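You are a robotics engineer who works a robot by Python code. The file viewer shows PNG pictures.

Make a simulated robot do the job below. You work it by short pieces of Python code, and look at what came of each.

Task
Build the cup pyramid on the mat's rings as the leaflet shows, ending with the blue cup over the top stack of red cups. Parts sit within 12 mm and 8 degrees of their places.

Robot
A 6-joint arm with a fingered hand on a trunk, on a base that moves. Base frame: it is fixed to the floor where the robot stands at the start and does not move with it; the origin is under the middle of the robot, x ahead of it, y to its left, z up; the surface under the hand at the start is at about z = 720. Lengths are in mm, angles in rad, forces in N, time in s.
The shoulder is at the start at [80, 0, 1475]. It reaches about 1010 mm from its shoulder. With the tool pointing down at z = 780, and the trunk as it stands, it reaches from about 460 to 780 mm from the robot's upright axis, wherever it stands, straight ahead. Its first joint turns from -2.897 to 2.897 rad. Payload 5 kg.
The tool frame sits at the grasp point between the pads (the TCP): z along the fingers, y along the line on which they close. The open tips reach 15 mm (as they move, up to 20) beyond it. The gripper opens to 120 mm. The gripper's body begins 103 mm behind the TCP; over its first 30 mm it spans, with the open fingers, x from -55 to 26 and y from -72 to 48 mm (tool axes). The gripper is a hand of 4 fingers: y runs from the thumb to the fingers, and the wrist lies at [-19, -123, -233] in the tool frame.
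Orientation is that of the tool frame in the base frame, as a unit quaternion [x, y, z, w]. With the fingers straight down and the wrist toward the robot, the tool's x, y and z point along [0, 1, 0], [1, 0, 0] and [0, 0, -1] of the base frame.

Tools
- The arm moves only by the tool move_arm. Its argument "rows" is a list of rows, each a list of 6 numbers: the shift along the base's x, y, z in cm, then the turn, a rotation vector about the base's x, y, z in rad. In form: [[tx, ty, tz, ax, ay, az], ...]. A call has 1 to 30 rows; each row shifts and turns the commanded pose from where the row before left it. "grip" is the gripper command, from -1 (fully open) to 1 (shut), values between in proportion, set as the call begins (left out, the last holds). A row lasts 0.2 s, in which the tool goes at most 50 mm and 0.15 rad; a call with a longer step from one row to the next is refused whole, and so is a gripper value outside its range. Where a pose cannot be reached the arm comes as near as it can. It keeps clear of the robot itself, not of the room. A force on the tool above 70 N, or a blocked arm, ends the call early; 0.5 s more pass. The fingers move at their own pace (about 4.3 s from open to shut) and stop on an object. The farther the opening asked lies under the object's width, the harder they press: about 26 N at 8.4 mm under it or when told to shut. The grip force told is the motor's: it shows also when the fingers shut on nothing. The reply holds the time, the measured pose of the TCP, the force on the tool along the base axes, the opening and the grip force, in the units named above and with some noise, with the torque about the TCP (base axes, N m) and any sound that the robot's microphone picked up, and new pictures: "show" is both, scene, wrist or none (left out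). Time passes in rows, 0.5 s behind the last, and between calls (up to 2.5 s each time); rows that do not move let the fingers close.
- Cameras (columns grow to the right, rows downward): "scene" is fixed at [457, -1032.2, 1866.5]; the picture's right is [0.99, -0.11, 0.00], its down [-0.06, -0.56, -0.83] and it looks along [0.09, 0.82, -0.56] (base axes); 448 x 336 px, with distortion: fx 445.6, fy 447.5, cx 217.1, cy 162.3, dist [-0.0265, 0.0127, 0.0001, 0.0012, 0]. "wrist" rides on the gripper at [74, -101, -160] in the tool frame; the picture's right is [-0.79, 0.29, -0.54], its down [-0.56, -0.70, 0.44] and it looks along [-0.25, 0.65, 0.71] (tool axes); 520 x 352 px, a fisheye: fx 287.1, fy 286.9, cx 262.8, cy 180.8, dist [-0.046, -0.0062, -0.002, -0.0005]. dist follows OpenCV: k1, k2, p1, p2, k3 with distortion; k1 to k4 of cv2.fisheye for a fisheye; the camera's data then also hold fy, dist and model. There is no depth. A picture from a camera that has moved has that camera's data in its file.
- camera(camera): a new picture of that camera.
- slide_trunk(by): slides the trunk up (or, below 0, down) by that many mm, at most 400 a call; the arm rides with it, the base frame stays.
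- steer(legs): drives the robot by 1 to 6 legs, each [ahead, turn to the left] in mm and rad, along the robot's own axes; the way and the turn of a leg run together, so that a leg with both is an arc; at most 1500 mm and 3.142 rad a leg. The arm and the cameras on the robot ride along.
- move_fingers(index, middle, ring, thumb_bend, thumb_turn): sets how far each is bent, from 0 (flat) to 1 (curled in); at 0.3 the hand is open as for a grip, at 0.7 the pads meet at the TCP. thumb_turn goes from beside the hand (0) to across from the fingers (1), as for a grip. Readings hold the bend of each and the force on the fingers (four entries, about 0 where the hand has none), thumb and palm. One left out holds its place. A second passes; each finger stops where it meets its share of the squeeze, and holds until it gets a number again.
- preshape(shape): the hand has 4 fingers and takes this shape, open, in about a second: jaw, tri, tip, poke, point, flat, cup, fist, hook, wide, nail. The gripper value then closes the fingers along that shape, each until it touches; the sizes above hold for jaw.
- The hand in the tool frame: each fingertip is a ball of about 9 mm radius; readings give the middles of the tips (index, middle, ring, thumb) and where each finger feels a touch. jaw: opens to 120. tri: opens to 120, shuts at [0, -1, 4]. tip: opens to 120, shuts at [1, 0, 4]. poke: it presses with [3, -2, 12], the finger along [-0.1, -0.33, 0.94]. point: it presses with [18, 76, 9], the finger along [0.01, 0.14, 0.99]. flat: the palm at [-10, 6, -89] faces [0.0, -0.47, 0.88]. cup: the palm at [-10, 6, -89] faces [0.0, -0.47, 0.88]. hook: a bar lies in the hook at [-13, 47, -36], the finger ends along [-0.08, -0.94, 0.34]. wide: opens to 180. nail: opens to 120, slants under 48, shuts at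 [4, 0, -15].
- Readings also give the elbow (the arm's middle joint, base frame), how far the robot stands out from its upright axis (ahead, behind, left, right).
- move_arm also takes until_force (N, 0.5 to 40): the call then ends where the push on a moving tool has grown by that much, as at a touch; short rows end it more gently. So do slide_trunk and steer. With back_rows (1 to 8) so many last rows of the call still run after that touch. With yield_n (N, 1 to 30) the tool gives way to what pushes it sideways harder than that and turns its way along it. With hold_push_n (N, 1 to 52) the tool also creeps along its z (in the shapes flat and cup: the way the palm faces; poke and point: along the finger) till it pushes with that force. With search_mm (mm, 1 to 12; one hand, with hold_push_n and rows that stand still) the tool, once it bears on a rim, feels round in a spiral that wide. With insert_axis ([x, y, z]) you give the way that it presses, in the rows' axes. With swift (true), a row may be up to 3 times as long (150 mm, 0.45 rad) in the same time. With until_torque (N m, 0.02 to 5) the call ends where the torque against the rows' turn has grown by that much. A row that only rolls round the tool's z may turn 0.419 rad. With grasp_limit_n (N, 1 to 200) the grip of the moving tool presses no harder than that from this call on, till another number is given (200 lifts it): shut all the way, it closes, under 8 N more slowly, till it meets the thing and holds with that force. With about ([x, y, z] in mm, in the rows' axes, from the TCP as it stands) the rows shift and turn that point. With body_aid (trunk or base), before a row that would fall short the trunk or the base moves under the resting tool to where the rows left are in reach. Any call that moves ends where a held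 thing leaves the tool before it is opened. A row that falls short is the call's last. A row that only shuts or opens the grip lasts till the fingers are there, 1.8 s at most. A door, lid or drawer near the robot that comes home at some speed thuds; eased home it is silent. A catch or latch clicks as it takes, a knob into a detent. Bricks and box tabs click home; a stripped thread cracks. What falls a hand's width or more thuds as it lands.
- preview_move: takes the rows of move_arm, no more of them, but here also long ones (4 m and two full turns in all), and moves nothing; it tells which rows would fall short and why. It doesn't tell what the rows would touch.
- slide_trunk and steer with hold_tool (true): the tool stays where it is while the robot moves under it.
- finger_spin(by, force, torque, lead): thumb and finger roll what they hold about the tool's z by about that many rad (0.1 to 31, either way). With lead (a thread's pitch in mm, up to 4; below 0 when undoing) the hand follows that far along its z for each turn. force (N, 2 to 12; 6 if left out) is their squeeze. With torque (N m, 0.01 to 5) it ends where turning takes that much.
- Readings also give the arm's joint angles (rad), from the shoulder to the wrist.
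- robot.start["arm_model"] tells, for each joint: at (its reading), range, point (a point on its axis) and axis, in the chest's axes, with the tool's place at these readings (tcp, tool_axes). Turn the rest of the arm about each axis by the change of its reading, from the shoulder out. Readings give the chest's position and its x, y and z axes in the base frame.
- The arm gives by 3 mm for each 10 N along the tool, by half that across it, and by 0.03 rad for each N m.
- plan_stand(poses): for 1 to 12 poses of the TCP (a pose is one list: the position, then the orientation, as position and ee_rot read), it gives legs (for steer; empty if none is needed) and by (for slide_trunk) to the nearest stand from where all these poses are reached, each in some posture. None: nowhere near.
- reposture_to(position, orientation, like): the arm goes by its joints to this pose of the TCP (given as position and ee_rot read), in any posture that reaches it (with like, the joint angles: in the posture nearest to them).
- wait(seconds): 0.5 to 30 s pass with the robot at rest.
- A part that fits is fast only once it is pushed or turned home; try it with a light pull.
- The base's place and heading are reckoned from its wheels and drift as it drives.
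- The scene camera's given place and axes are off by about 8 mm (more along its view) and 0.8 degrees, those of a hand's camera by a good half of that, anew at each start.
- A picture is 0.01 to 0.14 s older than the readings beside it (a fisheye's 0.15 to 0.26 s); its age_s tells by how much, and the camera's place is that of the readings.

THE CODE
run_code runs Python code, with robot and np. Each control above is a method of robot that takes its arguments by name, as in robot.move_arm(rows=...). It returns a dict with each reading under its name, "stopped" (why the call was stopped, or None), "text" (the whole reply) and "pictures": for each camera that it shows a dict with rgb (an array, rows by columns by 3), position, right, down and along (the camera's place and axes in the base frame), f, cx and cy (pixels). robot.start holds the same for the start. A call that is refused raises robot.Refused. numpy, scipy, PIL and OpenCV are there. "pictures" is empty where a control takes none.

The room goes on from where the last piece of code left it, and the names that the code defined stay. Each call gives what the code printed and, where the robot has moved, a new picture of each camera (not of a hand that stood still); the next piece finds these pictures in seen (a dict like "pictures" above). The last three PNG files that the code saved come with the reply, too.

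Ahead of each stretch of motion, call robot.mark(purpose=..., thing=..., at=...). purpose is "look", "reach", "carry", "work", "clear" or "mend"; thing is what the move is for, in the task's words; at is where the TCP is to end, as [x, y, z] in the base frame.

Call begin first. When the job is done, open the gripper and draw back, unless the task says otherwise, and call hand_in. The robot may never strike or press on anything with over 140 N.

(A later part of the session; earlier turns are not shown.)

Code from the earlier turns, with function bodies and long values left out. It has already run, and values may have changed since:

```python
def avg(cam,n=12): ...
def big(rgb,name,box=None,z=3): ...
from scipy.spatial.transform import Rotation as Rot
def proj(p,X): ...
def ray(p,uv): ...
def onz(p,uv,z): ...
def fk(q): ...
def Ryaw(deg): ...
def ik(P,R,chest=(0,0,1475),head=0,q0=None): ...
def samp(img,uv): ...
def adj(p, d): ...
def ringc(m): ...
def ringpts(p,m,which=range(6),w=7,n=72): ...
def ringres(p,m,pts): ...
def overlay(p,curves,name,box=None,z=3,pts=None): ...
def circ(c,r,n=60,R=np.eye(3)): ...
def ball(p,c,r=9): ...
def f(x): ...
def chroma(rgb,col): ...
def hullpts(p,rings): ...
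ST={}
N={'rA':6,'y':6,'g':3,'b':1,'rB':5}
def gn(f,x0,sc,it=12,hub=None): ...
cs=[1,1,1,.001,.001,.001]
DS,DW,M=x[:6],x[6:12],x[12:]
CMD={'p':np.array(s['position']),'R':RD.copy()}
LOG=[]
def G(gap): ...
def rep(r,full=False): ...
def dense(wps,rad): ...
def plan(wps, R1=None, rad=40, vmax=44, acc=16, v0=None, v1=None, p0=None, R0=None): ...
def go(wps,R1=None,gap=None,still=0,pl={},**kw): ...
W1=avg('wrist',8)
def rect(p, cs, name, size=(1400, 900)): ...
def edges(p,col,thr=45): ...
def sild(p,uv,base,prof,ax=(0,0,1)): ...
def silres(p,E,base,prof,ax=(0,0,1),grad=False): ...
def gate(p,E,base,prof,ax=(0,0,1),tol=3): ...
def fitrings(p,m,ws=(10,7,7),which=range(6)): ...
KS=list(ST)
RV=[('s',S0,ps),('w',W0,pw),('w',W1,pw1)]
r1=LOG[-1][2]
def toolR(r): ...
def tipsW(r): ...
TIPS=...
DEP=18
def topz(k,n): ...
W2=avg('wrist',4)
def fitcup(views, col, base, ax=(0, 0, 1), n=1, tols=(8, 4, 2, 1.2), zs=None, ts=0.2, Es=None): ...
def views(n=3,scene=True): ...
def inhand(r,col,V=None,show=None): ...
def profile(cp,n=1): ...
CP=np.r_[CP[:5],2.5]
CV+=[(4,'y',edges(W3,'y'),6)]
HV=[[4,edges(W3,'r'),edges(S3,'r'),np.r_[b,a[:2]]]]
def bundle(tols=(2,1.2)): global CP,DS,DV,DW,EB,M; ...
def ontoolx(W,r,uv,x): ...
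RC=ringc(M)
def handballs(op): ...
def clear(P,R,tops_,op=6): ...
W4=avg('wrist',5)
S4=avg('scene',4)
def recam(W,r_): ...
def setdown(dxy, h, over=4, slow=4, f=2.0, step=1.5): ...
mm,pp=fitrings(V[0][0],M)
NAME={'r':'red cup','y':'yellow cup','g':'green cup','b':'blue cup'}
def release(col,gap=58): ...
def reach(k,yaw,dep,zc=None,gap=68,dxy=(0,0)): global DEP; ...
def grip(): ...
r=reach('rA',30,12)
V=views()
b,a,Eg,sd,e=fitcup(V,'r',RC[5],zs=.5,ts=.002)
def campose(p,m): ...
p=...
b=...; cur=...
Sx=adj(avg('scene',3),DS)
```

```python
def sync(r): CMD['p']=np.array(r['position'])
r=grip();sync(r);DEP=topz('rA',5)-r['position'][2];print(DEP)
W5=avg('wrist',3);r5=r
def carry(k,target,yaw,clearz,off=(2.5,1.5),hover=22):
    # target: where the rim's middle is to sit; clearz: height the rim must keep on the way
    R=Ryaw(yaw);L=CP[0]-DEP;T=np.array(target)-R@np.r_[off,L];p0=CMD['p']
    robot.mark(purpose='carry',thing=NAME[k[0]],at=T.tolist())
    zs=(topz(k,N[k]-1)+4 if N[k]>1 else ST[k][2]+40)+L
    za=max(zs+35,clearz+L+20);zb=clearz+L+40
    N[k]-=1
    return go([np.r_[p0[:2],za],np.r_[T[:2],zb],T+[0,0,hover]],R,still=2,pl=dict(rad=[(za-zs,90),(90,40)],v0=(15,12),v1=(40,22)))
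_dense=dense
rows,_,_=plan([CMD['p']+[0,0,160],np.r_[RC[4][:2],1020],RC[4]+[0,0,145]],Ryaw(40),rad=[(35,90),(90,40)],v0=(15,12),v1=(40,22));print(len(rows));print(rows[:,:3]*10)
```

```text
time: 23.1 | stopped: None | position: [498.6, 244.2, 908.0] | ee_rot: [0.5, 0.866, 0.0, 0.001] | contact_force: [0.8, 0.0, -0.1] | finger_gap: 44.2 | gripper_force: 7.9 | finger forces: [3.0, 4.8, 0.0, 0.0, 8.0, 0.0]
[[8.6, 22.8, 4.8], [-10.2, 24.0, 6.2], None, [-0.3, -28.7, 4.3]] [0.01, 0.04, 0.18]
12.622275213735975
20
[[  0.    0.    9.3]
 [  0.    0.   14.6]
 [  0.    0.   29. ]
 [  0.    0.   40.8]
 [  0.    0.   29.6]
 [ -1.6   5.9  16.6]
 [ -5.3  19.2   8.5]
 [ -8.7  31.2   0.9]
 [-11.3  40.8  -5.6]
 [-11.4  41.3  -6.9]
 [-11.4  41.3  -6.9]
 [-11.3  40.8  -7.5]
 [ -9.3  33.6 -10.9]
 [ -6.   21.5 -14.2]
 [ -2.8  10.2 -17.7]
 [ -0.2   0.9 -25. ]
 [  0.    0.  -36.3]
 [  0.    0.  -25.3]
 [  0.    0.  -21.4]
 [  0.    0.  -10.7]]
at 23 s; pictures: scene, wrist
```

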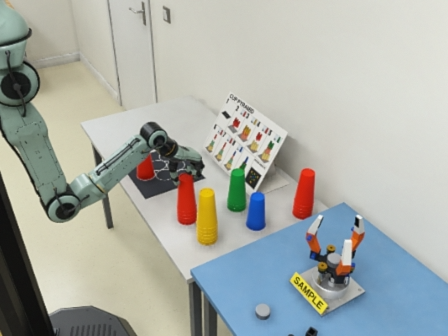

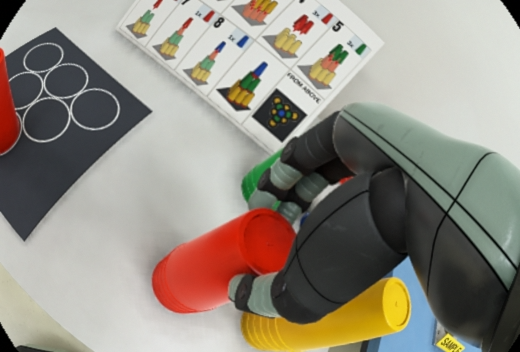

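```python
r=carry('rA',RC[4],40,855,off=(2.5,0.5))
b,a,V=inhand(r,'r',show='a.png')
mm,pp=fitrings(V[0][0],M);print(mm,len(pp),ringc(mm)[4],campose(V[0][0],M),CMD['p'])
W6=avg('wrist',3);S6=avg('scene',3);r6=r;hp6=np.r_[b,a[:2]]
```

```text
time: 27.7 | stopped: None | position: [418.0, 526.7, 869.2] | ee_rot: [0.424, 0.906, -0.001, 0.0] | contact_force: [0.9, -0.4, -0.9] | finger_gap: 43.7 | gripper_force: 8.3 | finger forces: [2.7, 4.7, 0.1, 0.0, 7.7, 0.1]
rim [417.33 527.57 745.34] tilt deg [-0.27 -1.23] | tool: rim [  1.2    0.27 123.86] top [ -0.75  -2.36 -12.58] sd [0.2  0.08 0.4 ] [187, 57] 0.67
[425.9 580.5   0.4 724.1  81.8  39.4] 114 [421.2 533.5 724.1] [-1.6 -2.1 -1. ] [420.3 528.6 869.9]
at 28 s; pictures: scene, wrist, a.png
```

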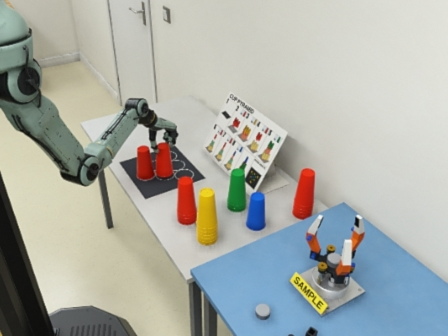

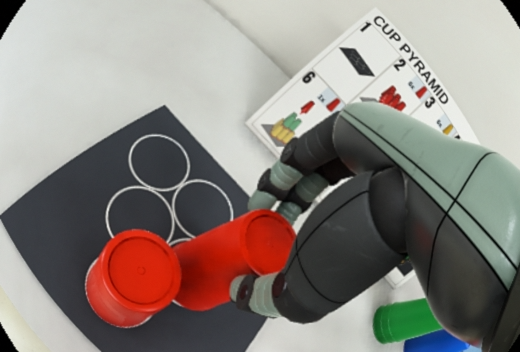

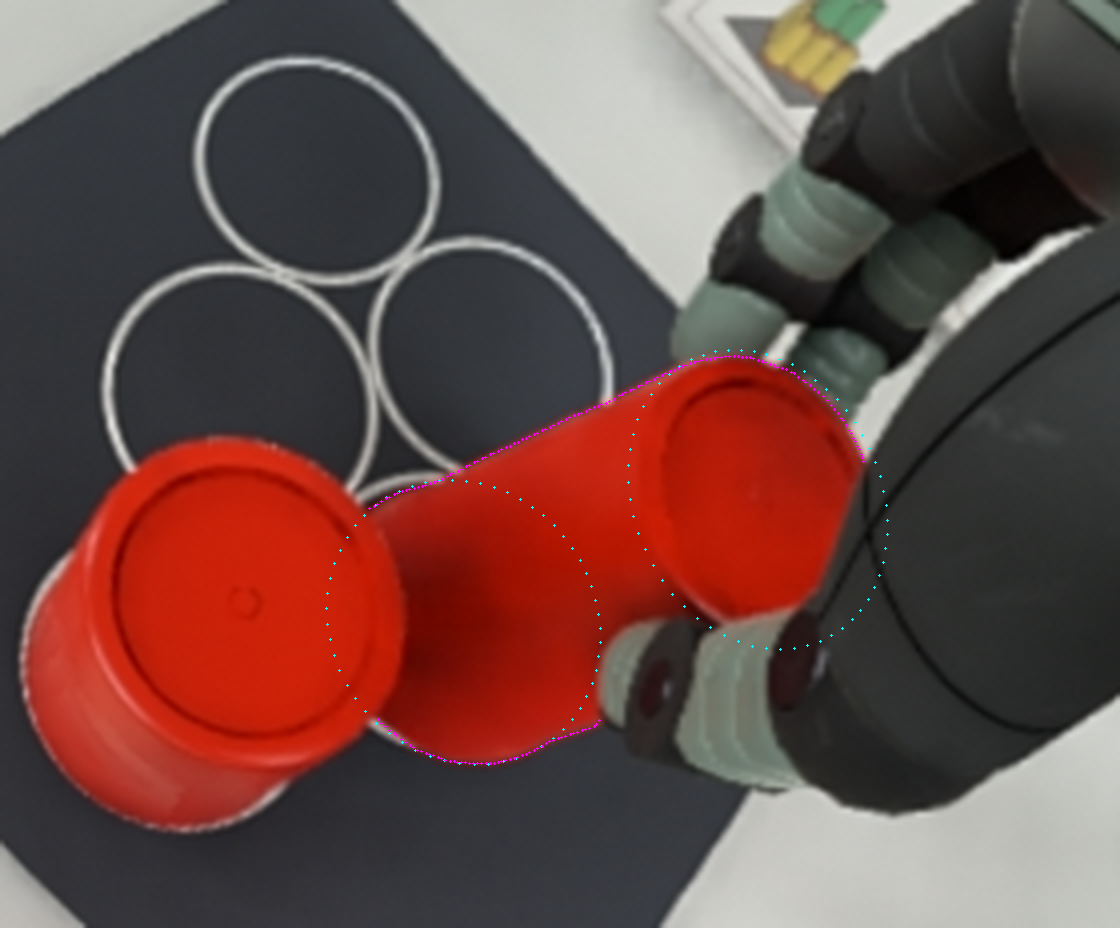

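```python
RV.append(('w',W4,fitrings(adj(W4,DW),M)[1]));HV.append([5,edges(W4,'r'),edges(S4,'r'),np.array([340.5,537.5,746.5,-.008,-.03])])
RV.append(('w',W5,fitrings(adj(W5,DW),M)[1]));CV.append((6,'y',edges(W5,'y'),6))
RV.append(('w',W6,fitrings(adj(W6,DW),M)[1]));HV.append([7,edges(W6,'r'),edges(S6,'r'),hp6]);CV.append((7,'g',edges(W6,'g'),3))
import inspect
def bundle(tols=(2,1.2)):
    global DS,DW,M,CP,EB,DV
    nv=len(RV);nh=len(HV)
    def un(x): return x[:6],x[6:12],x[12:18],x[18:24],x[24:34].reshape(5,2),x[34:36],x[36:36+6*nv].reshape(nv,6),x[36+6*nv:].reshape(nh,5)
    def cams(x):
        ds,dw,mm,cp,st,eb,dv,hp=un(x);C=[]
        for i,(t,p,_) in enumerate(RV):
            q=adj(p,ds if t=='s' else dw+np.r_[0,0,0,dv[i,3:]])
            if t!='s': q['position']=q['position']+dv[i,:3]
            C.append(q)
        return C
    def items(x):
        ds,dw,mm,cp,st,eb,dv,hp=un(x)
        L=[(v,E,np.r_[st[KS.index(k)],mm[3]-1],profile(cp,n),(0,0,1)) for v,k,E,n in CV]
        for (v,Ew,Es_,_),q in zip(HV,hp): L+=[(v,Ew,q[:3],profile(cp),np.r_[q[3:],1]),(0,Es_,q[:3],profile(cp),np.r_[q[3:],1])]
        return L
    sg=np.tile([1.2,1.2,1.2,.0015,.0015,.0015],(nv,1));sg[[2,4,5],:3]=3
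    x=np.r_[DS,DW,M,CP,np.ravel([ST[k][:2] for k in KS]),EB,np.zeros(6*nv),np.ravel([h[3] for h in HV])]
    Wt=recam(W1,r1)
    for tol in tols:
        C=cams(x);Es=[gate(C[v],E,b,pr,a,tol) for v,E,b,pr,a in items(x)]
        def f(x):
            ds,dw,mm,cp,st,eb,dv,hp=un(x);C=cams(x)
            o=[ringres(C[i],mm,pts)/.35 for i,(t,p,pts) in enumerate(RV) if len(pts)]
            o+=[(silres(C[v],E,b,pr,a)-eb[int(RV[v][0]=='w')])/.7 for (v,_,b,pr,a),E in zip(items(x),Es) if len(E)]
            o+=[(proj(C[v] if v==0 else adj(Wt,dw),X)-uv).ravel()/s_ for v,X,uv,s_ in TIPS]
            return np.r_[np.concatenate(o),ds/[6,6,10,.01,.01,.01],dw/[3,3,5,.005,.005,.005],(mm[3]-721)/4,eb/.2,(dv/sg).ravel()]
        x,r,sd=gn(f,x,cs+cs+[1,1,.01,1,1,1]+[1]*16+[.1,.1]+cs*nv+[1,1,1,.01,.01]*nh,it=4,hub=.7)
    DS,DW,M,CP,st,EB,DV,hp=un(x)
    for h,q in zip(HV,hp): h[3]=q
    for k,v in zip(KS,st): ST[k]=np.r_[v,M[3]-1]
    with np.printoptions(precision=4):
        print('DS',DS,'\nDW',DW,sd[6:12],'\nM',M,sd[12:18],'\nCP',CP,sd[18:24],'\n',ST,EB,'\n',DV,'\n',hp,r.std(),[len(E) for E in Es])
    return Es
Es=bundle((3,2,1.2));RC=ringc(M);print(RC)
```

```text
DS [ 6.4115  3.1404 -2.3671 -0.0077  0.0083 -0.0023] 
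DW [ 1.8627 -1.2404  5.7122 -0.0018  0.0004  0.0015] [0.4593 0.4817 1.1425 0.0013 0.0012 0.0016] 
M [423.9423 578.1824   0.4219 724.2165  81.8798  39.416 ] [0.7914 0.8106 0.002  0.9647 0.1932 0.0941] 
CP [137.7914  25.6653  37.9406  39.1771  15.0764   3.9092] [0.7096 0.1431 0.2284 0.2195 0.112  0.7632] 
 {'rA': array([497.4766, 242.315 , 723.2165]), 'y': array([563.4846, 129.069 , 723.2165]), 'g': array([695.4514, 294.9761, 723.2165]), 'b': array([750.9053, 184.1278, 723.2165]), 'rB': array([941.4714, 225.6011, 723.2165])} [-0.5711 -0.6506] 
 [[ 0.     -0.      0.      0.      0.      0.    ]
 [ 0.7198  0.3294  0.1737  0.001   0.0002 -0.0008]
 [ 0.1089  0.0619  1.1826  0.0004 -0.0015  0.0007]
 [ 0.6035  0.6503  0.0406 -0.0009  0.0006  0.0011]
 [ 0.12   -0.3495 -1.0659  0.0001  0.0019 -0.0008]
 [ 0.2557 -0.0896  3.0447  0.0029  0.0017  0.002 ]
 [ 0.0079  0.4349  0.485  -0.0005 -0.0009 -0.0007]
 [-0.3828 -1.1194 -0.8911 -0.0011 -0.0009 -0.0002]] 
 [[496.873  245.6331 931.8988  -0.0117  -0.0217]
 [340.642  536.6031 749.3651  -0.0131  -0.0329]
 [416.8447 525.8355 741.4632   0.0047  -0.0189]] 0.32386912167927934 [128, 133, 96, 93, 114, 253, 145, 87, 51, 189, 157, 176, 85, 193, 84, 236, 72, 178, 64]
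[[433.5 672.2 724.2]
 [467.1 597.5 724.2]
 [500.6 522.8 724.2]
 [385.6 605.9 724.2]
 [419.1 531.2 724.2]
 [337.7 539.5 724.2]]
at 28 s; pictures: none, as the robot has not moved
```

```python
CP=np.array([136.3,25.3,36.9,38.4,15.2,3.6]);EB=np.array([-.45,-.33])
PL=[]   # placed things that serve as landmarks: [colour, base, n]
def fixcam(p,marks=None,sg=1.5):
    # take the noise out of the wrist camera's place with the rings and standing cups it sees
    def cam(x):
        q=adj(p,np.r_[0,0,0,x[3:]]);q['position']=q['position']+x[:3];return q
    marks=marks if marks is not None else [(k[0],ST[k],N[k]) for k in ST if N[k]>0]
    EE={c:edges(p,c) for c in set(m[0] for m in marks)};x=np.zeros(6)
    for w,tol in((8,3),(6,1.5)):
        q=cam(x);pts=ringpts(q,M,w=w)
        if len(pts): pts=pts[np.abs(ringres(q,M,pts))<tol*1.5]
        Es=[gate(q,EE[c],b,profile(CP,n),tol=tol) for c,b,n in marks]
        f=lambda x:np.concatenate(([ringres(cam(x),M,pts)/.35] if len(pts) else [])+[(silres(cam(x),E,b,profile(CP,n))-EB[1])/1. for (c,b,n),E in zip(marks,Es) if len(E)>20]+[x/[sg,sg,sg,.0015,.0015,.0015]])
        x,rr,sd=gn(f,x,cs,it=4,hub=.7)
    print('cam fix',x[:3],x[3:]*1000,len(pts),[len(E) for E in Es]);return cam(x)
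def held(r,col,show='a.png',marks=None,scene=True):
    V=views(3,scene);V[0]=(fixcam(V[0][0],marks),V[0][1]);R=toolR(r);P=np.array(r['position'])
    b,a,Eg,sd,e=fitcup(V,col,P+R@[1.5,1,CP[0]-DEP],-R[:,2],zs=.15,tols=(6,3,2,1.2))
    with np.printoptions(precision=2): print('rim',b,'tilt deg',np.degrees(a[:2]),'| tool: rim',(b-P)@R,'top',(b+a*CP[0]-P)@R,[len(E) for E in Eg],round(e,2))
    if show:
        Ra=Rot.align_vectors([a],[[0,0,1]])[0].as_matrix()
        overlay(V[0][0],[circ(b+a,CP[3],R=Ra),circ(b+a*(CP[0]-2),CP[1]-.5,R=Ra)],show,(60,120,360,352),3,Eg[0][:,:2])
    return b,a,V
b,a,V=held(r,'r')
d=RC[4]-b;print(d)
print(fitcup(V,'r',RC[5],zs=.1,ts=.001)[0],RC[5])
assert np.linalg.norm(d[:2])<9
r=setdown(d[:2],-d[2]-.5,slow=3)
b,a,V=held(r,'r');print(RC[4]-b)
```

```text
cam fix [-0.7 -0.6 -0.5] [-2.3 -0.1 -1.4] 127 [0, 0, 90, 22, 0]
rim [417.19 524.79 740.72] tilt deg [1.12 2.02] | tool: rim [ -0.84  -1.61 128.49] top [ 1.03  3.27 -7.71] [89, 67] 2.61
[  1.9   6.4 -16.5]
[335.4 537.8 725.7] [337.7 539.5 724.2]
time: 29.8 | stopped: None | position: [421.1, 532.5, 849.6] | ee_rot: [0.424, 0.906, -0.001, 0.0] | contact_force: [0.5, 0.2, -0.4] | finger_gap: 44.5 | gripper_force: 8.3 | finger forces: [3.4, 4.1, 0.1, 0.0, 7.7, 0.0]
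cam fix [-0.2 -1.6  0.5] [-1.5  0.4 -0.6] 127 [0, 0, 93, 12, 0]
rim [420.07 531.15 725.88] tilt deg [-0.37 -0.24] | tool: rim [ -0.27  -1.43 123.72] top [ -0.27  -2.72 -12.57] [173, 66] 0.59
[-0.9  0.  -1.7]
at 30 s; pictures: scene, wrist, a.png
```

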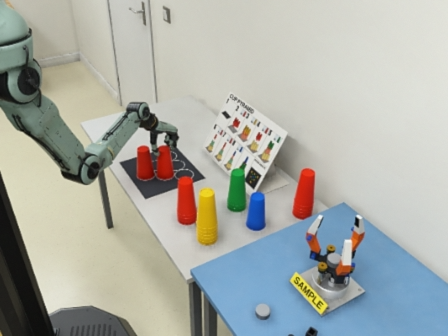

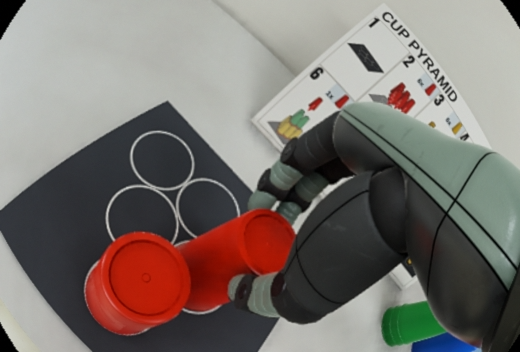

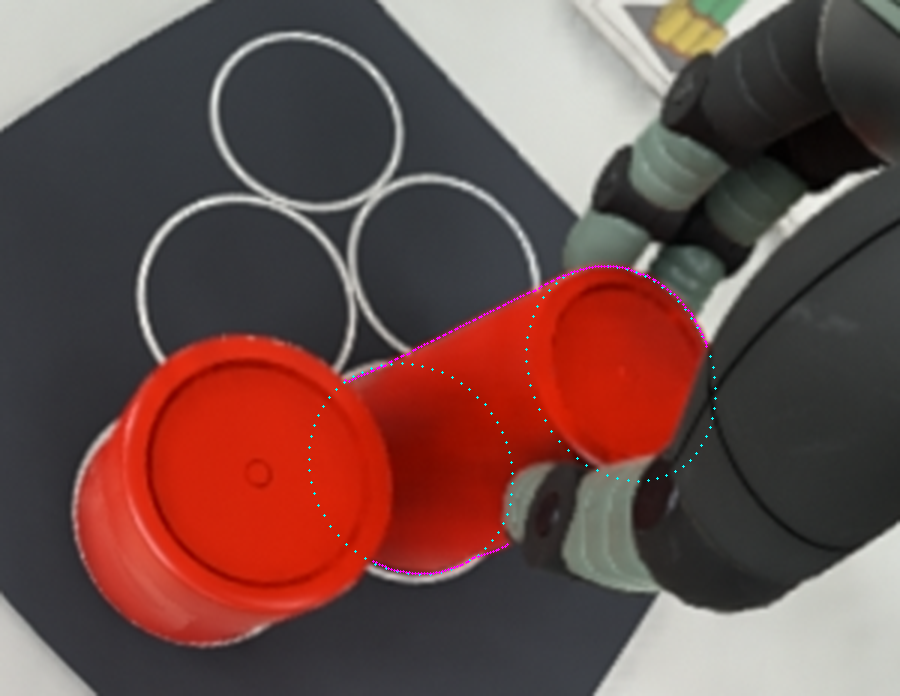

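```python
def gn(f,x0,sc,it=12,hub=None,nprior=0):
    x=np.array(x0,float);sc=np.array(sc,float)
    for k in range(it):
        r=f(x);J=np.array([(f(x+np.eye(len(x))[i]*sc[i]*1e-2)-r)/1e-2 for i in range(len(x))]).T
        w=np.ones(len(r)) if hub is None else 1/np.sqrt(1+(r/(hub*2))**2) if nprior and k>1 else 1/np.sqrt(np.maximum(1,np.abs(r)/hub))
        if nprior: w[-nprior:]=1
        dx=np.linalg.lstsq(J*w[:,None],-r*w,rcond=None)[0];x=x+dx*sc
        if np.abs(dx).max()<5e-3:break
    Jw=J*w[:,None]
    return x,f(x),np.sqrt(np.diag(np.linalg.pinv(Jw.T@Jw)))*sc
def fitcup(views,col,base,ax=(0,0,1),n=1,tols=(8,4,2,1.2),zs=None,ts=.2,Es=None):
    Es=Es or [edges(p,col) for p,_ in views];pr=profile(CP,n);ax=np.array(ax,float);x=np.r_[base,ax[:2]/ax[2]];x0=x.copy()
    for tol in tols:
        Eg=[gate(p,E,x[:3],pr,np.r_[x[3:],1],tol if p['model']=='fisheye' else max(tol/2.5,1.3)) for (p,_),E in zip(views,Es)]
        Gs=[silres(p,E,x[:3],pr,np.r_[x[3:],1],True)[1] if len(E) else None for (p,_),E in zip(views,Eg)]
        f=lambda x:np.concatenate([(sild(p,E[:,:2],x[:3],pr,np.r_[x[3:],1])/g-b)/.6 for (p,b),E,g in zip(views,Eg,Gs) if len(E)]+[(x-x0)/[10,10,zs or 20,ts,ts]])
        x,r,sd=gn(f,x,[1,1,1,.01,.01],it=6,hub=.7,nprior=5)
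    a=np.r_[x[3:],1];return x[:3],a/np.linalg.norm(a),Eg,sd,r[:-5].std()
def held(r,col,show='a.png',marks=None,scene=True):
    V=views(3,scene);V[0]=(fixcam(V[0][0],marks),V[0][1]);R=toolR(r);P=np.array(r['position'])
    b,a,Eg,sd,e=fitcup(V,col,P+R@[1,0,CP[0]-DEP],-R[:,2],zs=.3,ts=.01,tols=(8,5,3,2,1.2))
    with np.printoptions(precision=2): print('rim',b,'tilt deg',np.degrees(a[:2]),'| tool: rim',(b-P)@R,'top',(b+a*CP[0]-P)@R,[len(E) for E in Eg],round(e,2))
    if show:
        Ra=Rot.align_vectors([a],[[0,0,1]])[0].as_matrix()
        overlay(V[0][0],[circ(b+a,CP[3],R=Ra),circ(b+a*(CP[0]-2),CP[1]-.5,R=Ra)],show,(60,120,360,352),3,Eg[0][:,:2])
    held.ok=len(Eg[0])>90 and e<1
    return b,a,V
Vt=[(fixcam(adj(W6,DW)),EB[1]),(adj(S6,DS),EB[0])]
o=fitcup(Vt,'r',np.array(r6['position'])+toolR(r6)@[1,0,CP[0]-DEP],zs=.3,ts=.01,tols=(8,5,3,2,1.2));print(o[0],o[1]*57,[len(E) for E in o[2]],o[4])
r=robot.move_arm(rows=[[0,0,-.2,0,0,0]]);rep(r)
r=release('r');sync(r)
r=reach('rA',30,12,gap=66)
```

```text
cam fix [-0.7 -0.5 -0.5] [-2.6  0.  -1.6] 127 [0, 0, 92, 23, 0]
[415.7 525.7 745.2] [-0.1 -1.  57. ] [187, 61] 0.6548088176493501
time: 30.2 | stopped: None | position: [420.7, 532.7, 848.8] | ee_rot: [0.424, 0.906, -0.001, 0.0] | contact_force: [-0.6, -0.1, 2.7] | finger_gap: 44.5 | gripper_force: 7.5 | finger forces: [3.5, 4.2, 0.0, 0.0, 8.1, 0.0]
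time: 31.6 | stopped: None | position: [421.0, 532.7, 846.8] | ee_rot: [0.424, 0.906, -0.002, -0.001] | contact_force: [-0.8, 0.5, -0.4] | finger_gap: 58.0 | gripper_force: 0.0 | finger forces: [0.0, 0.1, 0.0, 0.0, 0.0, 0.0]
time: 35.3 | stopped: None | position: [495.6, 242.2, 894.1] | ee_rot: [0.499, 0.866, 0.001, -0.002] | contact_force: [-0.3, -0.6, -0.6] | finger_gap: 65.0 | gripper_force: 0.1 | finger forces: [0.0, 0.1, 0.1, 0.1, 0.0, 0.1]
at 35 s; pictures: scene, wrist
```

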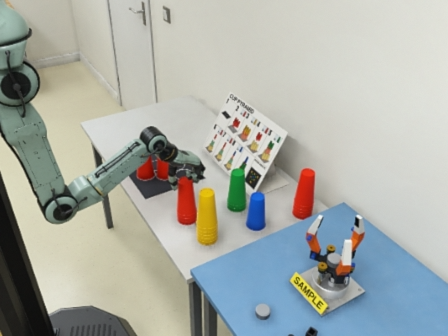

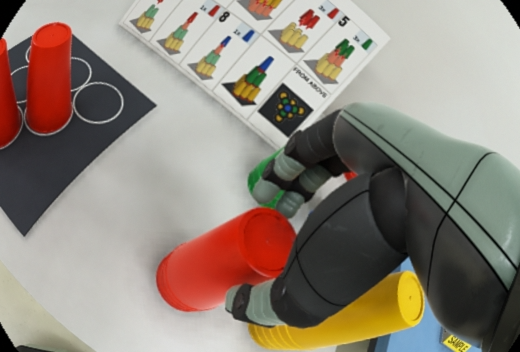

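```python
def grip(k,r):
    global DEP,OFFP
    d=(ST[k][:2]-np.array(r['position'])[:2]);d=d*.7 if np.linalg.norm(d)>1.2 else d*0
    assert np.linalg.norm(d)<5
    rows=([[d[0]/10,d[1]/10,0,0,0,0]]+[[0]*6]*5) if d.any() else [[0]*6]*6
    r=robot.move_arm(rows=rows,grip=1,grasp_limit_n=8);rep(r);print(r.get('touch'),r.get('mean force'))
    sync(r);DEP=topz(k,N[k])-r['position'][2]
    ft=np.array(r['fingertips']);OFFP=(1.5,(ft[:2,1].mean()+ft[3,1])/2+3.0);print('depth',round(DEP,1),OFFP)
    ff=r['finger forces'];assert 40<r['finger_gap']<52 and min(ff[0],ff[1])>1.5 and ff[4]>4
    return r
BIAS=np.array([1.5,2.2,0])
r=grip('rA',r)
r=carry('rA',RC[3]+BIAS,24,865,off=OFFP,hover=25)
b,a,V=held(r,'r');d=RC[3]-b;print(d,CMD['p'])
```

```text
time: 36.9 | stopped: None | position: [498.1, 243.8, 893.8] | ee_rot: [0.499, 0.866, 0.001, -0.002] | contact_force: [-0.1, 0.8, 0.6] | finger_gap: 46.3 | gripper_force: 8.2 | finger forces: [3.9, 4.3, 0.1, 0.0, 7.8, 0.1]
[[9.0, 23.9, 5.5], [-8.7, 25.4, 5.0], None, [-0.6, -25.9, 4.4]] [0.21, 0.22, -0.05]
depth 11.3 (1.5, np.float64(1.8499999999999979))
time: 42.0 | stopped: None | position: [386.8, 604.1, 869.8] | ee_rot: [0.546, 0.838, 0.001, -0.002] | contact_force: [-0.3, -0.5, 0.0] | finger_gap: 45.2 | gripper_force: 7.5 | finger forces: [3.9, 4.0, 0.1, 0.1, 7.8, 0.0]
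cam fix [ 0.1  0.7 -0.7] [-0.5  0.8 -1.5] 70 [0, 0, 44, 21, 0]
rim [386.92 604.11 744.97] tilt deg [ 0.25 -0.27] | tool: rim [ -0.59   0.17 124.83] top [ -0.82   0.39 -11.47] [226, 31] 0.49
[ -1.3   1.7 -20.7] [386.  605.9 874.2]
at 42 s; pictures: scene, wrist, a.png
```

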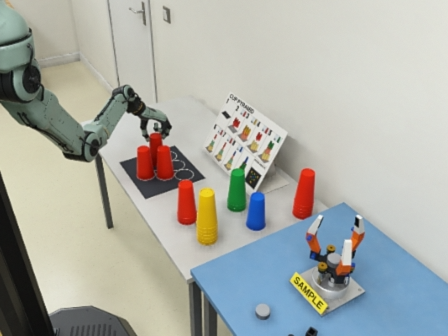

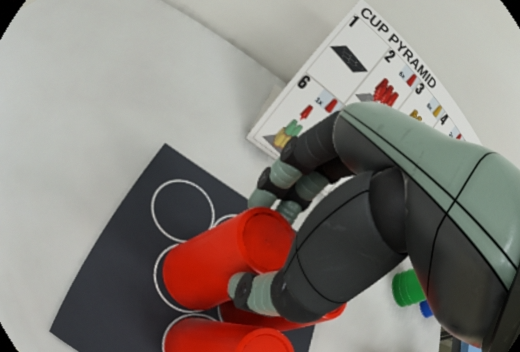

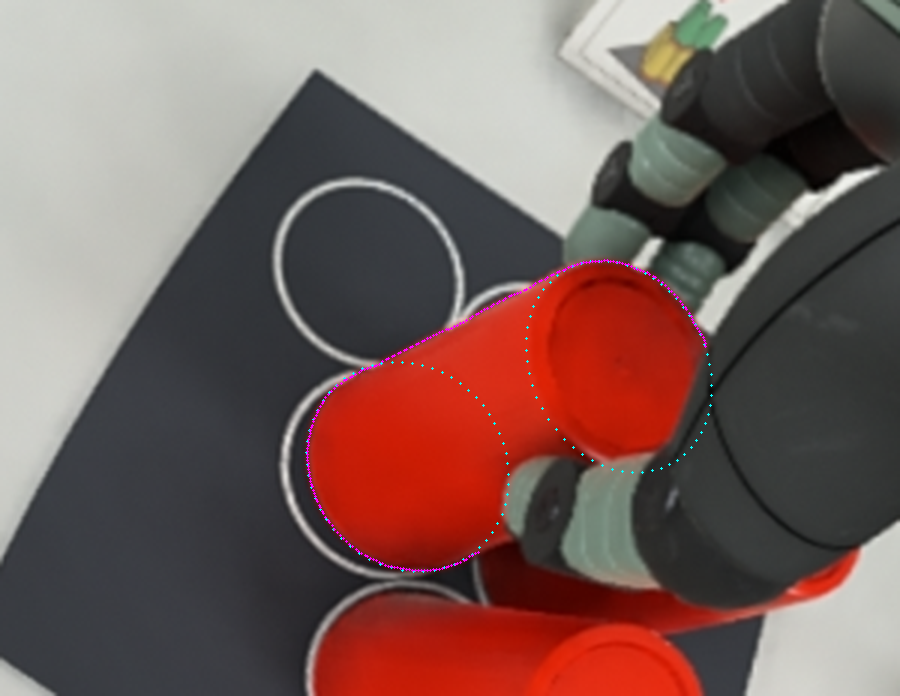

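```python
def sync(r,g=.4): CMD['p']=CMD['p']+g*(np.array(r['position'])-CMD['p'])
def setdown(dxy,h,over=5,slow=3,f=2.0,step=1.6):
    hf=max(h-slow,0);n=max(int(np.ceil(np.hypot(hf,np.linalg.norm(dxy))/4.8)),1)
    w=np.linspace(1,0.2,n);w/=w.sum()
    rows=[[dxy[0]*k/10,dxy[1]*k/10,-hf/n/10,0,0,0] for k in w]
    m_=int(np.ceil((slow+over)/step));rows+=[[0,0,-(slow+over)/m_/10,0,0,0]]*m_
    r=robot.move_arm(rows=rows,until_force=f)
    CMD['p']=CMD['p']+np.array(rows)[:,:3].sum(0)*10
    if r['stopped']: CMD['p'][2]=r['position'][2]-.5
    LOG.append((CMD['p'].copy(),CMD['R'],r));rep(r);return r
def grip(k,r):
    global DEP,OFFP
    sync(r,.5);d=ST[k][:2]-CMD['p'][:2];d=d if np.linalg.norm(d)>1.5 else d*0
    assert np.linalg.norm(d)<5
    rows=[[d[0]/10,d[1]/10,0,0,0,0]]+[[0]*6]*5;CMD['p'][:2]+=d
    r=robot.move_arm(rows=rows,grip=1,grasp_limit_n=8);rep(r);print(r.get('touch'),r.get('mean force'))
    sync(r);DEP=topz(k,N[k])-CMD['p'][2]
    ft=np.array(r['fingertips']);OFFP=(.5,float((ft[:2,1].mean()+ft[3,1])/2+2.0));print('depth',round(DEP,1),np.array(OFFP))
    ff=r['finger forces'];assert 40<r['finger_gap']<52 and min(ff[0],ff[1])>1.5 and ff[4]>4
    return r
def place(col,target,b,marks=None,ztol=3.5):
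    d=target-b;assert held.ok and np.linalg.norm(d[:2])<8
    r=setdown(d[:2],-d[2]);b,a,V=held(r,col,show='b.png',marks=marks);d=target-b;print('left',d)
    assert r['stopped'] and abs(d[2])<ztol and np.linalg.norm(d[:2])<4
    r=release(col);sync(r);return r
sync(r)
r=place('r',RC[3],b)
r=reach('rA',30,12,gap=66)
r=grip('rA',r)
r=carry('rA',RC[2]+[1,0,0],35,820,off=OFFP,hover=25);sync(r)
b,a,V=held(r,'r');print(RC[2]-b,CMD['p'])
```

```text
time: 44.5 | stopped: stopped in row 9: the force on the tool changed by as much as was asked; the commanded pose now lies on the row's line, as far along as the tool got | position: [384.6, 605.8, 849.8] | ee_rot: [0.546, 0.838, 0.0, -0.002] | contact_force: [-0.2, -0.2, 1.7] | finger_gap: 44.5 | gripper_force: 8.0 | finger forces: [3.0, 4.4, 0.1, 0.0, 8.0, 0.0]
cam fix [-0.8 -0.1  0.1] [-0.5  0.7 -1. ] 53 [0, 0, 24, 0, 0]
rim [384.94 605.23 724.91] tilt deg [-0.17  0.12] | tool: rim [ -1.08   0.35 124.89] top [ -0.2   -0.2  -11.41] [233, 20] 0.51
left [ 0.7  0.6 -0.7]
time: 46.0 | stopped: None | position: [385.5, 605.1, 849.7] | ee_rot: [0.546, 0.838, 0.0, -0.002] | contact_force: [-0.8, -0.6, -0.2] | finger_gap: 57.7 | gripper_force: 0.0 | finger forces: [0.1, 0.0, 0.0, 0.1, 0.0, 0.0]
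time: 49.8 | stopped: None | position: [498.6, 242.9, 878.2] | ee_rot: [0.499, 0.866, 0.001, -0.002] | contact_force: [0.4, 0.4, 0.2] | finger_gap: 64.9 | gripper_force: 0.2 | finger forces: [0.0, 0.0, 0.1, 0.0, 0.1, 0.0]
time: 52.3 | stopped: None | position: [498.7, 243.0, 878.5] | ee_rot: [0.499, 0.866, 0.0, -0.001] | contact_force: [-1.0, 0.5, -0.5] | finger_gap: 44.4 | gripper_force: 8.0 | finger forces: [2.8, 3.8, 0.0, 0.0, 7.1, 0.1]
[[9.4, 22.3, 5.1], [-9.8, 23.0, 6.5], None, [-0.2, -27.5, 4.5]] [-0.11, -0.01, 0.04]
depth 11.7 [ 0.5 -0.8]
time: 56.6 | stopped: None | position: [500.3, 522.1, 872.9] | ee_rot: [0.464, 0.886, -0.002, -0.001] | contact_force: [0.2, -0.1, -1.4] | finger_gap: 44.5 | gripper_force: 7.9 | finger forces: [2.6, 4.6, 0.0, 0.0, 7.1, 0.0]
cam fix [-1.7  0.7  0.2] [-0.1  1.3 -0.8] 70 [0, 0, 93, 3, 32]
rim [498.27 520.51 747.7 ] tilt deg [-0.64  0.43] | tool: rim [ -0.14  -2.01 125.21] top [  1.56  -3.28 -11.08] [181, 61] 0.71
[  2.3   2.3 -23.5] [501.6 522.6 873.5]
at 57 s; pictures: scene, wrist, b.png, a.png
```

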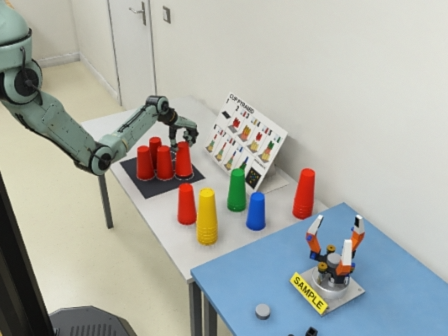

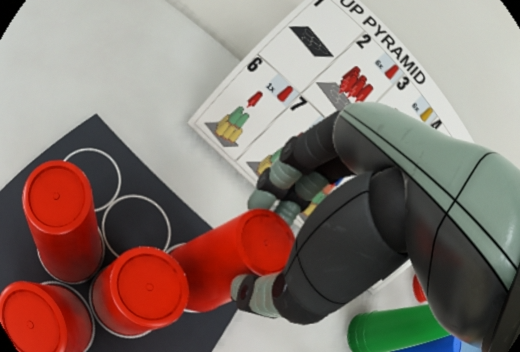

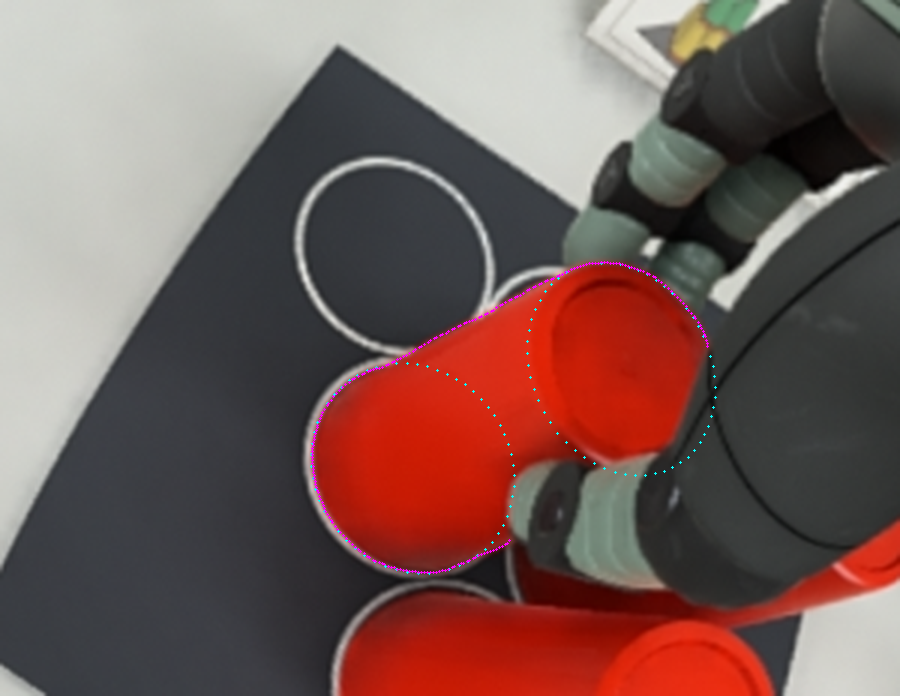

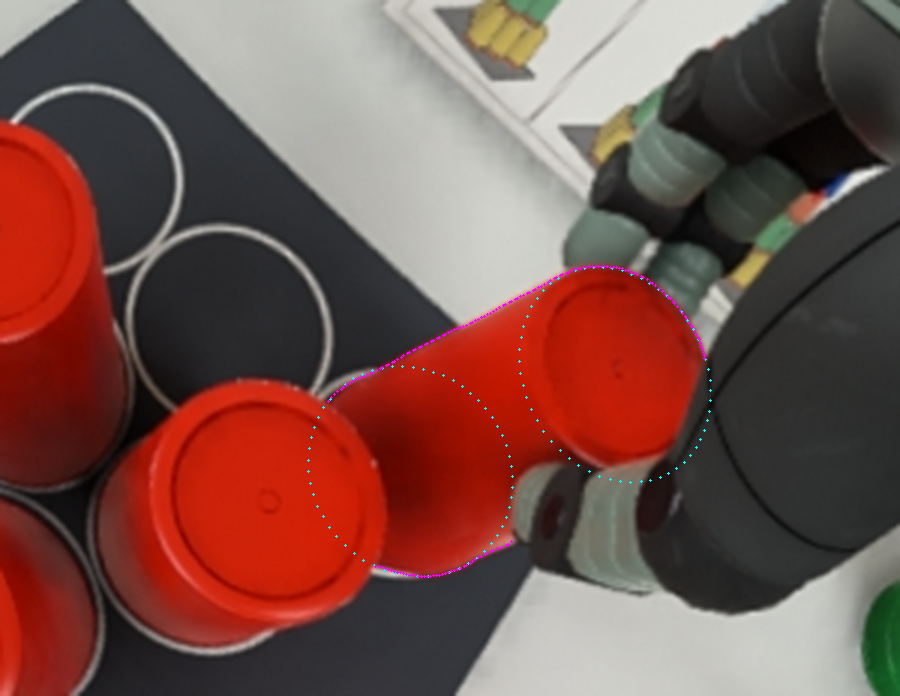

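```python
def grip(k,r):
    global DEP,OFFP
    sync(r,.5);d=ST[k][:2]-CMD['p'][:2];d=d if np.linalg.norm(d)>1.5 else d*0
    assert np.linalg.norm(d)<5
    rows=[[d[0]/10,d[1]/10,0,0,0,0]]+([[0]*6]*4 if d.any() else []);CMD['p'][:2]+=d
    r=robot.move_arm(rows=rows,grip=1,grasp_limit_n=8);rep(r);print(r.get('touch'),r.get('mean force'))
    sync(r);DEP=topz(k,N[k])-CMD['p'][2];LOG.append((CMD['p'].copy(),CMD['R'],r))
    ft=np.array(r['fingertips']);OFFP=(.3,float((ft[:2,1].mean()+ft[3,1])/2+1.5));print('depth',round(DEP,1),np.array(OFFP))
    ff=r['finger forces'];assert 40<r['finger_gap']<52 and min(ff[0],ff[1])>1.5 and ff[4]>4
    return r
r=place('r',RC[2],b)
r=reach('rA',30,12,gap=66)
r=grip('rA',r)
r=carry('rA',RC[1]+[1.5,1.5,0],24,865,off=OFFP,hover=25);sync(r)
b,a,V=held(r,'r');print(RC[1]-b,CMD['p'])
```

```text
time: 58.9 | stopped: stopped in row 9: the force on the tool changed by as much as was asked; the commanded pose now lies on the row's line, as far along as the tool got | position: [503.5, 525.4, 851.9] | ee_rot: [0.464, 0.886, -0.002, -0.001] | contact_force: [0.6, -0.2, 2.1] | finger_gap: 44.2 | gripper_force: 8.2 | finger forces: [3.1, 4.6, 0.0, 0.0, 7.6, 0.0]
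cam fix [ 0.  -0.3 -1.5] [-0.7 -0.3  1.5] 69 [0, 0, 72, 0, 1]
rim [502.7  524.17 726.68] tilt deg [-0.94 -0.14] | tool: rim [ -0.55  -0.8  125.23] top [  0.45  -3.43 -11.05] [169, 59] 0.63
left [-2.1 -1.3 -2.5]
time: 60.4 | stopped: None | position: [503.0, 525.8, 851.7] | ee_rot: [0.464, 0.886, -0.002, -0.001] | contact_force: [0.0, 0.8, -0.2] | finger_gap: 58.6 | gripper_force: 0.1 | finger forces: [0.0, 0.0, 0.0, 0.0, 0.0, 0.0]
time: 63.8 | stopped: None | position: [499.4, 242.6, 863.7] | ee_rot: [0.5, 0.866, 0.0, -0.002] | contact_force: [0.5, 0.3, -0.5] | finger_gap: 65.9 | gripper_force: 0.1 | finger forces: [0.0, 0.0, 0.0, 0.0, 0.0, 0.1]
time: 65.5 | stopped: None | position: [499.1, 242.5, 863.8] | ee_rot: [0.5, 0.866, 0.0, -0.002] | contact_force: [-0.7, 0.4, 1.0] | finger_gap: 45.4 | gripper_force: 7.5 | finger forces: [3.1, 4.3, 0.0, 0.0, 7.5, 0.1]
[[8.8, 24.3, 4.8], [-9.4, 22.6, 4.7], None, [0.5, -26.5, 4.2]] [-0.1, 0.19, 0.27]
depth 11.3 [ 0.3 -0.4]
time: 70.5 | stopped: None | position: [468.2, 598.5, 872.9] | ee_rot: [0.544, 0.839, 0.0, 0.001] | contact_force: [0.1, 0.1, -0.2] | finger_gap: 44.7 | gripper_force: 8.3 | finger forces: [3.5, 3.9, 0.0, 0.0, 7.8, 0.1]
cam fix [0.4 0.7 0.3] [-1.3  1.4 -0.6] 54 [0, 0, 78, 46, 0]
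rim [467.58 599.56 747.79] tilt deg [-0.54 -0.5 ] | tool: rim [  1.43  -0.27 125.1 ] top [  0.64  -1.77 -11.18] [188, 30] 0.6
[ -0.5  -2.  -23.6] [468.7 598.8 873.7]
at 70 s; pictures: scene, wrist, b.png, a.png
```

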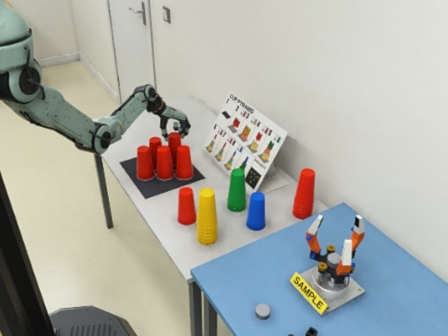

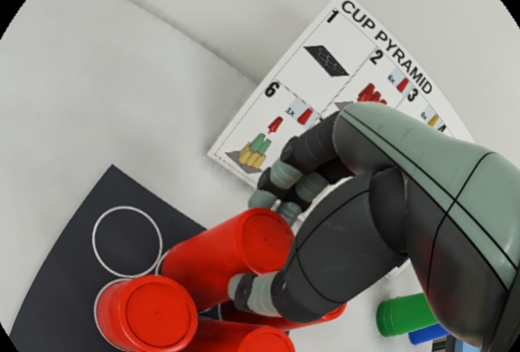

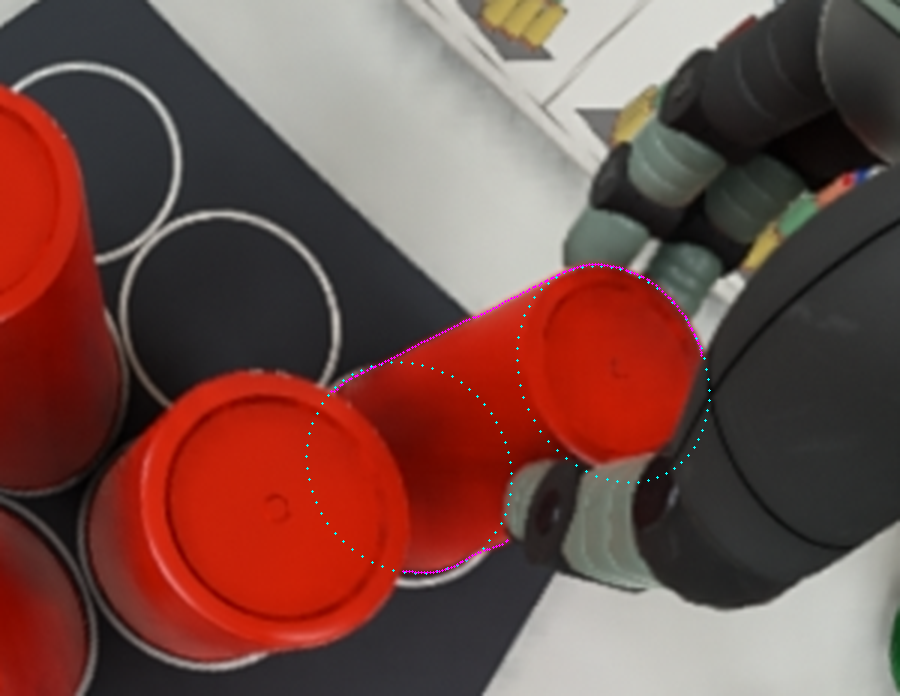

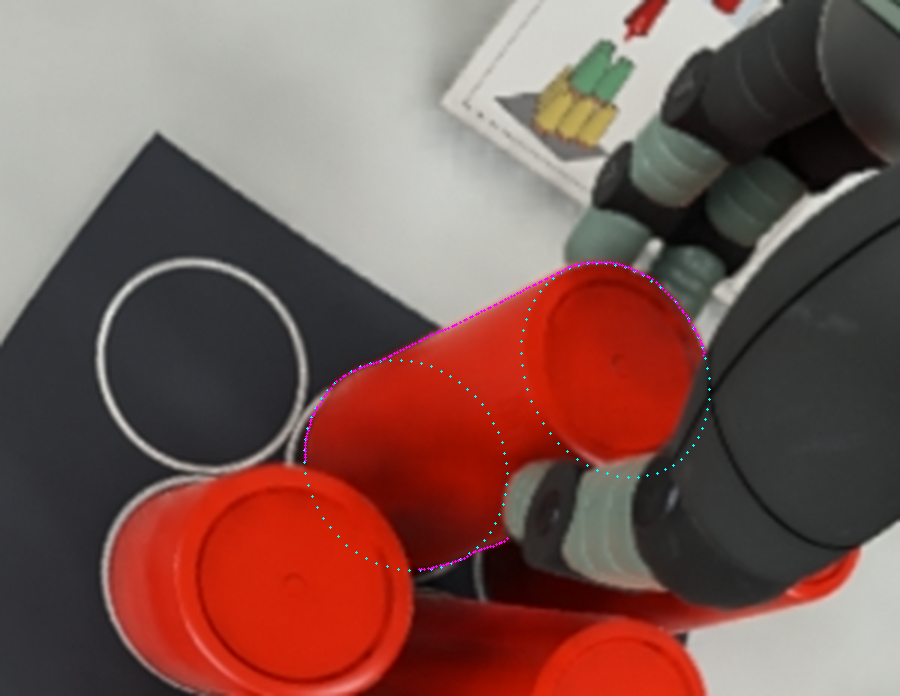

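```python
r=place('r',RC[1]+[.3,.5,0],b)
r=reach('rA',30,12,gap=66,dxy=(-.8,0))
r=grip('rA',r)
r=carry('rA',RC[0]+[.5,1.5,0],26,865,off=OFFP,hover=25);sync(r)
b,a,V=held(r,'r');print(RC[0]-b,CMD['p'],r['joint angles'],r['chest position'])
```

```text
time: 72.8 | stopped: stopped in row 9: the force on the tool changed by as much as was asked; the commanded pose now lies on the row's line, as far along as the tool got | position: [468.8, 597.6, 850.5] | ee_rot: [0.543, 0.84, 0.001, 0.001] | contact_force: [0.2, 0.4, 0.2] | finger_gap: 44.9 | gripper_force: 7.5 | finger forces: [3.7, 4.1, 0.0, 0.0, 7.8, 0.1]
cam fix [0.1 1.6 0.9] [-0.6  0.8  0. ] 53 [0, 0, 61, 37, 0]
rim [467.57 598.1  725.39] tilt deg [-0.63 -0.05] | tool: rim [  1.04  -1.26 125.11] top [  1.46  -2.29 -11.18] [165, 20] 0.64
left [-0.2 -0.1 -1.2]
time: 74.3 | stopped: None | position: [468.9, 597.5, 850.2] | ee_rot: [0.543, 0.84, 0.001, 0.001] | contact_force: [0.4, -0.3, -0.1] | finger_gap: 57.9 | gripper_force: 0.1 | finger forces: [0.0, 0.1, 0.0, 0.0, 0.0, 0.0]
time: 78.2 | stopped: None | position: [495.9, 241.8, 848.3] | ee_rot: [0.503, 0.864, -0.001, -0.001] | contact_force: [-0.4, -0.3, -0.1] | finger_gap: 64.3 | gripper_force: 0.0 | finger forces: [0.1, 0.0, 0.1, 0.0, 0.1, 0.0]
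time: 79.9 | stopped: None | position: [496.0, 242.0, 848.3] | ee_rot: [0.503, 0.864, -0.001, -0.001] | contact_force: [-0.6, 0.7, 0.6] | finger_gap: 45.7 | gripper_force: 8.1 | finger forces: [2.7, 4.8, 0.0, 0.0, 7.5, 0.0]
[[8.5, 23.6, 4.6], [-9.0, 23.9, 6.2], None, [-0.7, -26.4, 4.2]] [0.0, -0.31, 0.03]
depth 11.5 [ 0.3 -0.6]
time: 85.2 | stopped: None | position: [435.0, 672.2, 871.8] | ee_rot: [0.528, 0.849, 0.001, -0.003] | contact_force: [0.2, 0.2, -0.8] | finger_gap: 44.6 | gripper_force: 7.6 | finger forces: [2.6, 4.5, 0.1, 0.0, 7.2, 0.1]
cam fix [-0.5  1.1 -0.8] [ 0.7 -1.6 -0.9] 6 [0, 50, 0, 0]
rim [431.52 676.2  746.92] tilt deg [ 0.18 -1.89] | tool: rim [  4.36  -1.17 124.91] top [  0.98  -2.97 -11.34] [233, 22] 0.48
[  2.   -4.  -22.7] [434.9 673.1 873.2] [-1.169, 0.782, 0.0, 0.728, -0.466, -1.042, 0.853] [1.3, 0.6, 1425.7]
at 85 s; pictures: scene, wrist, b.png, a.png
```

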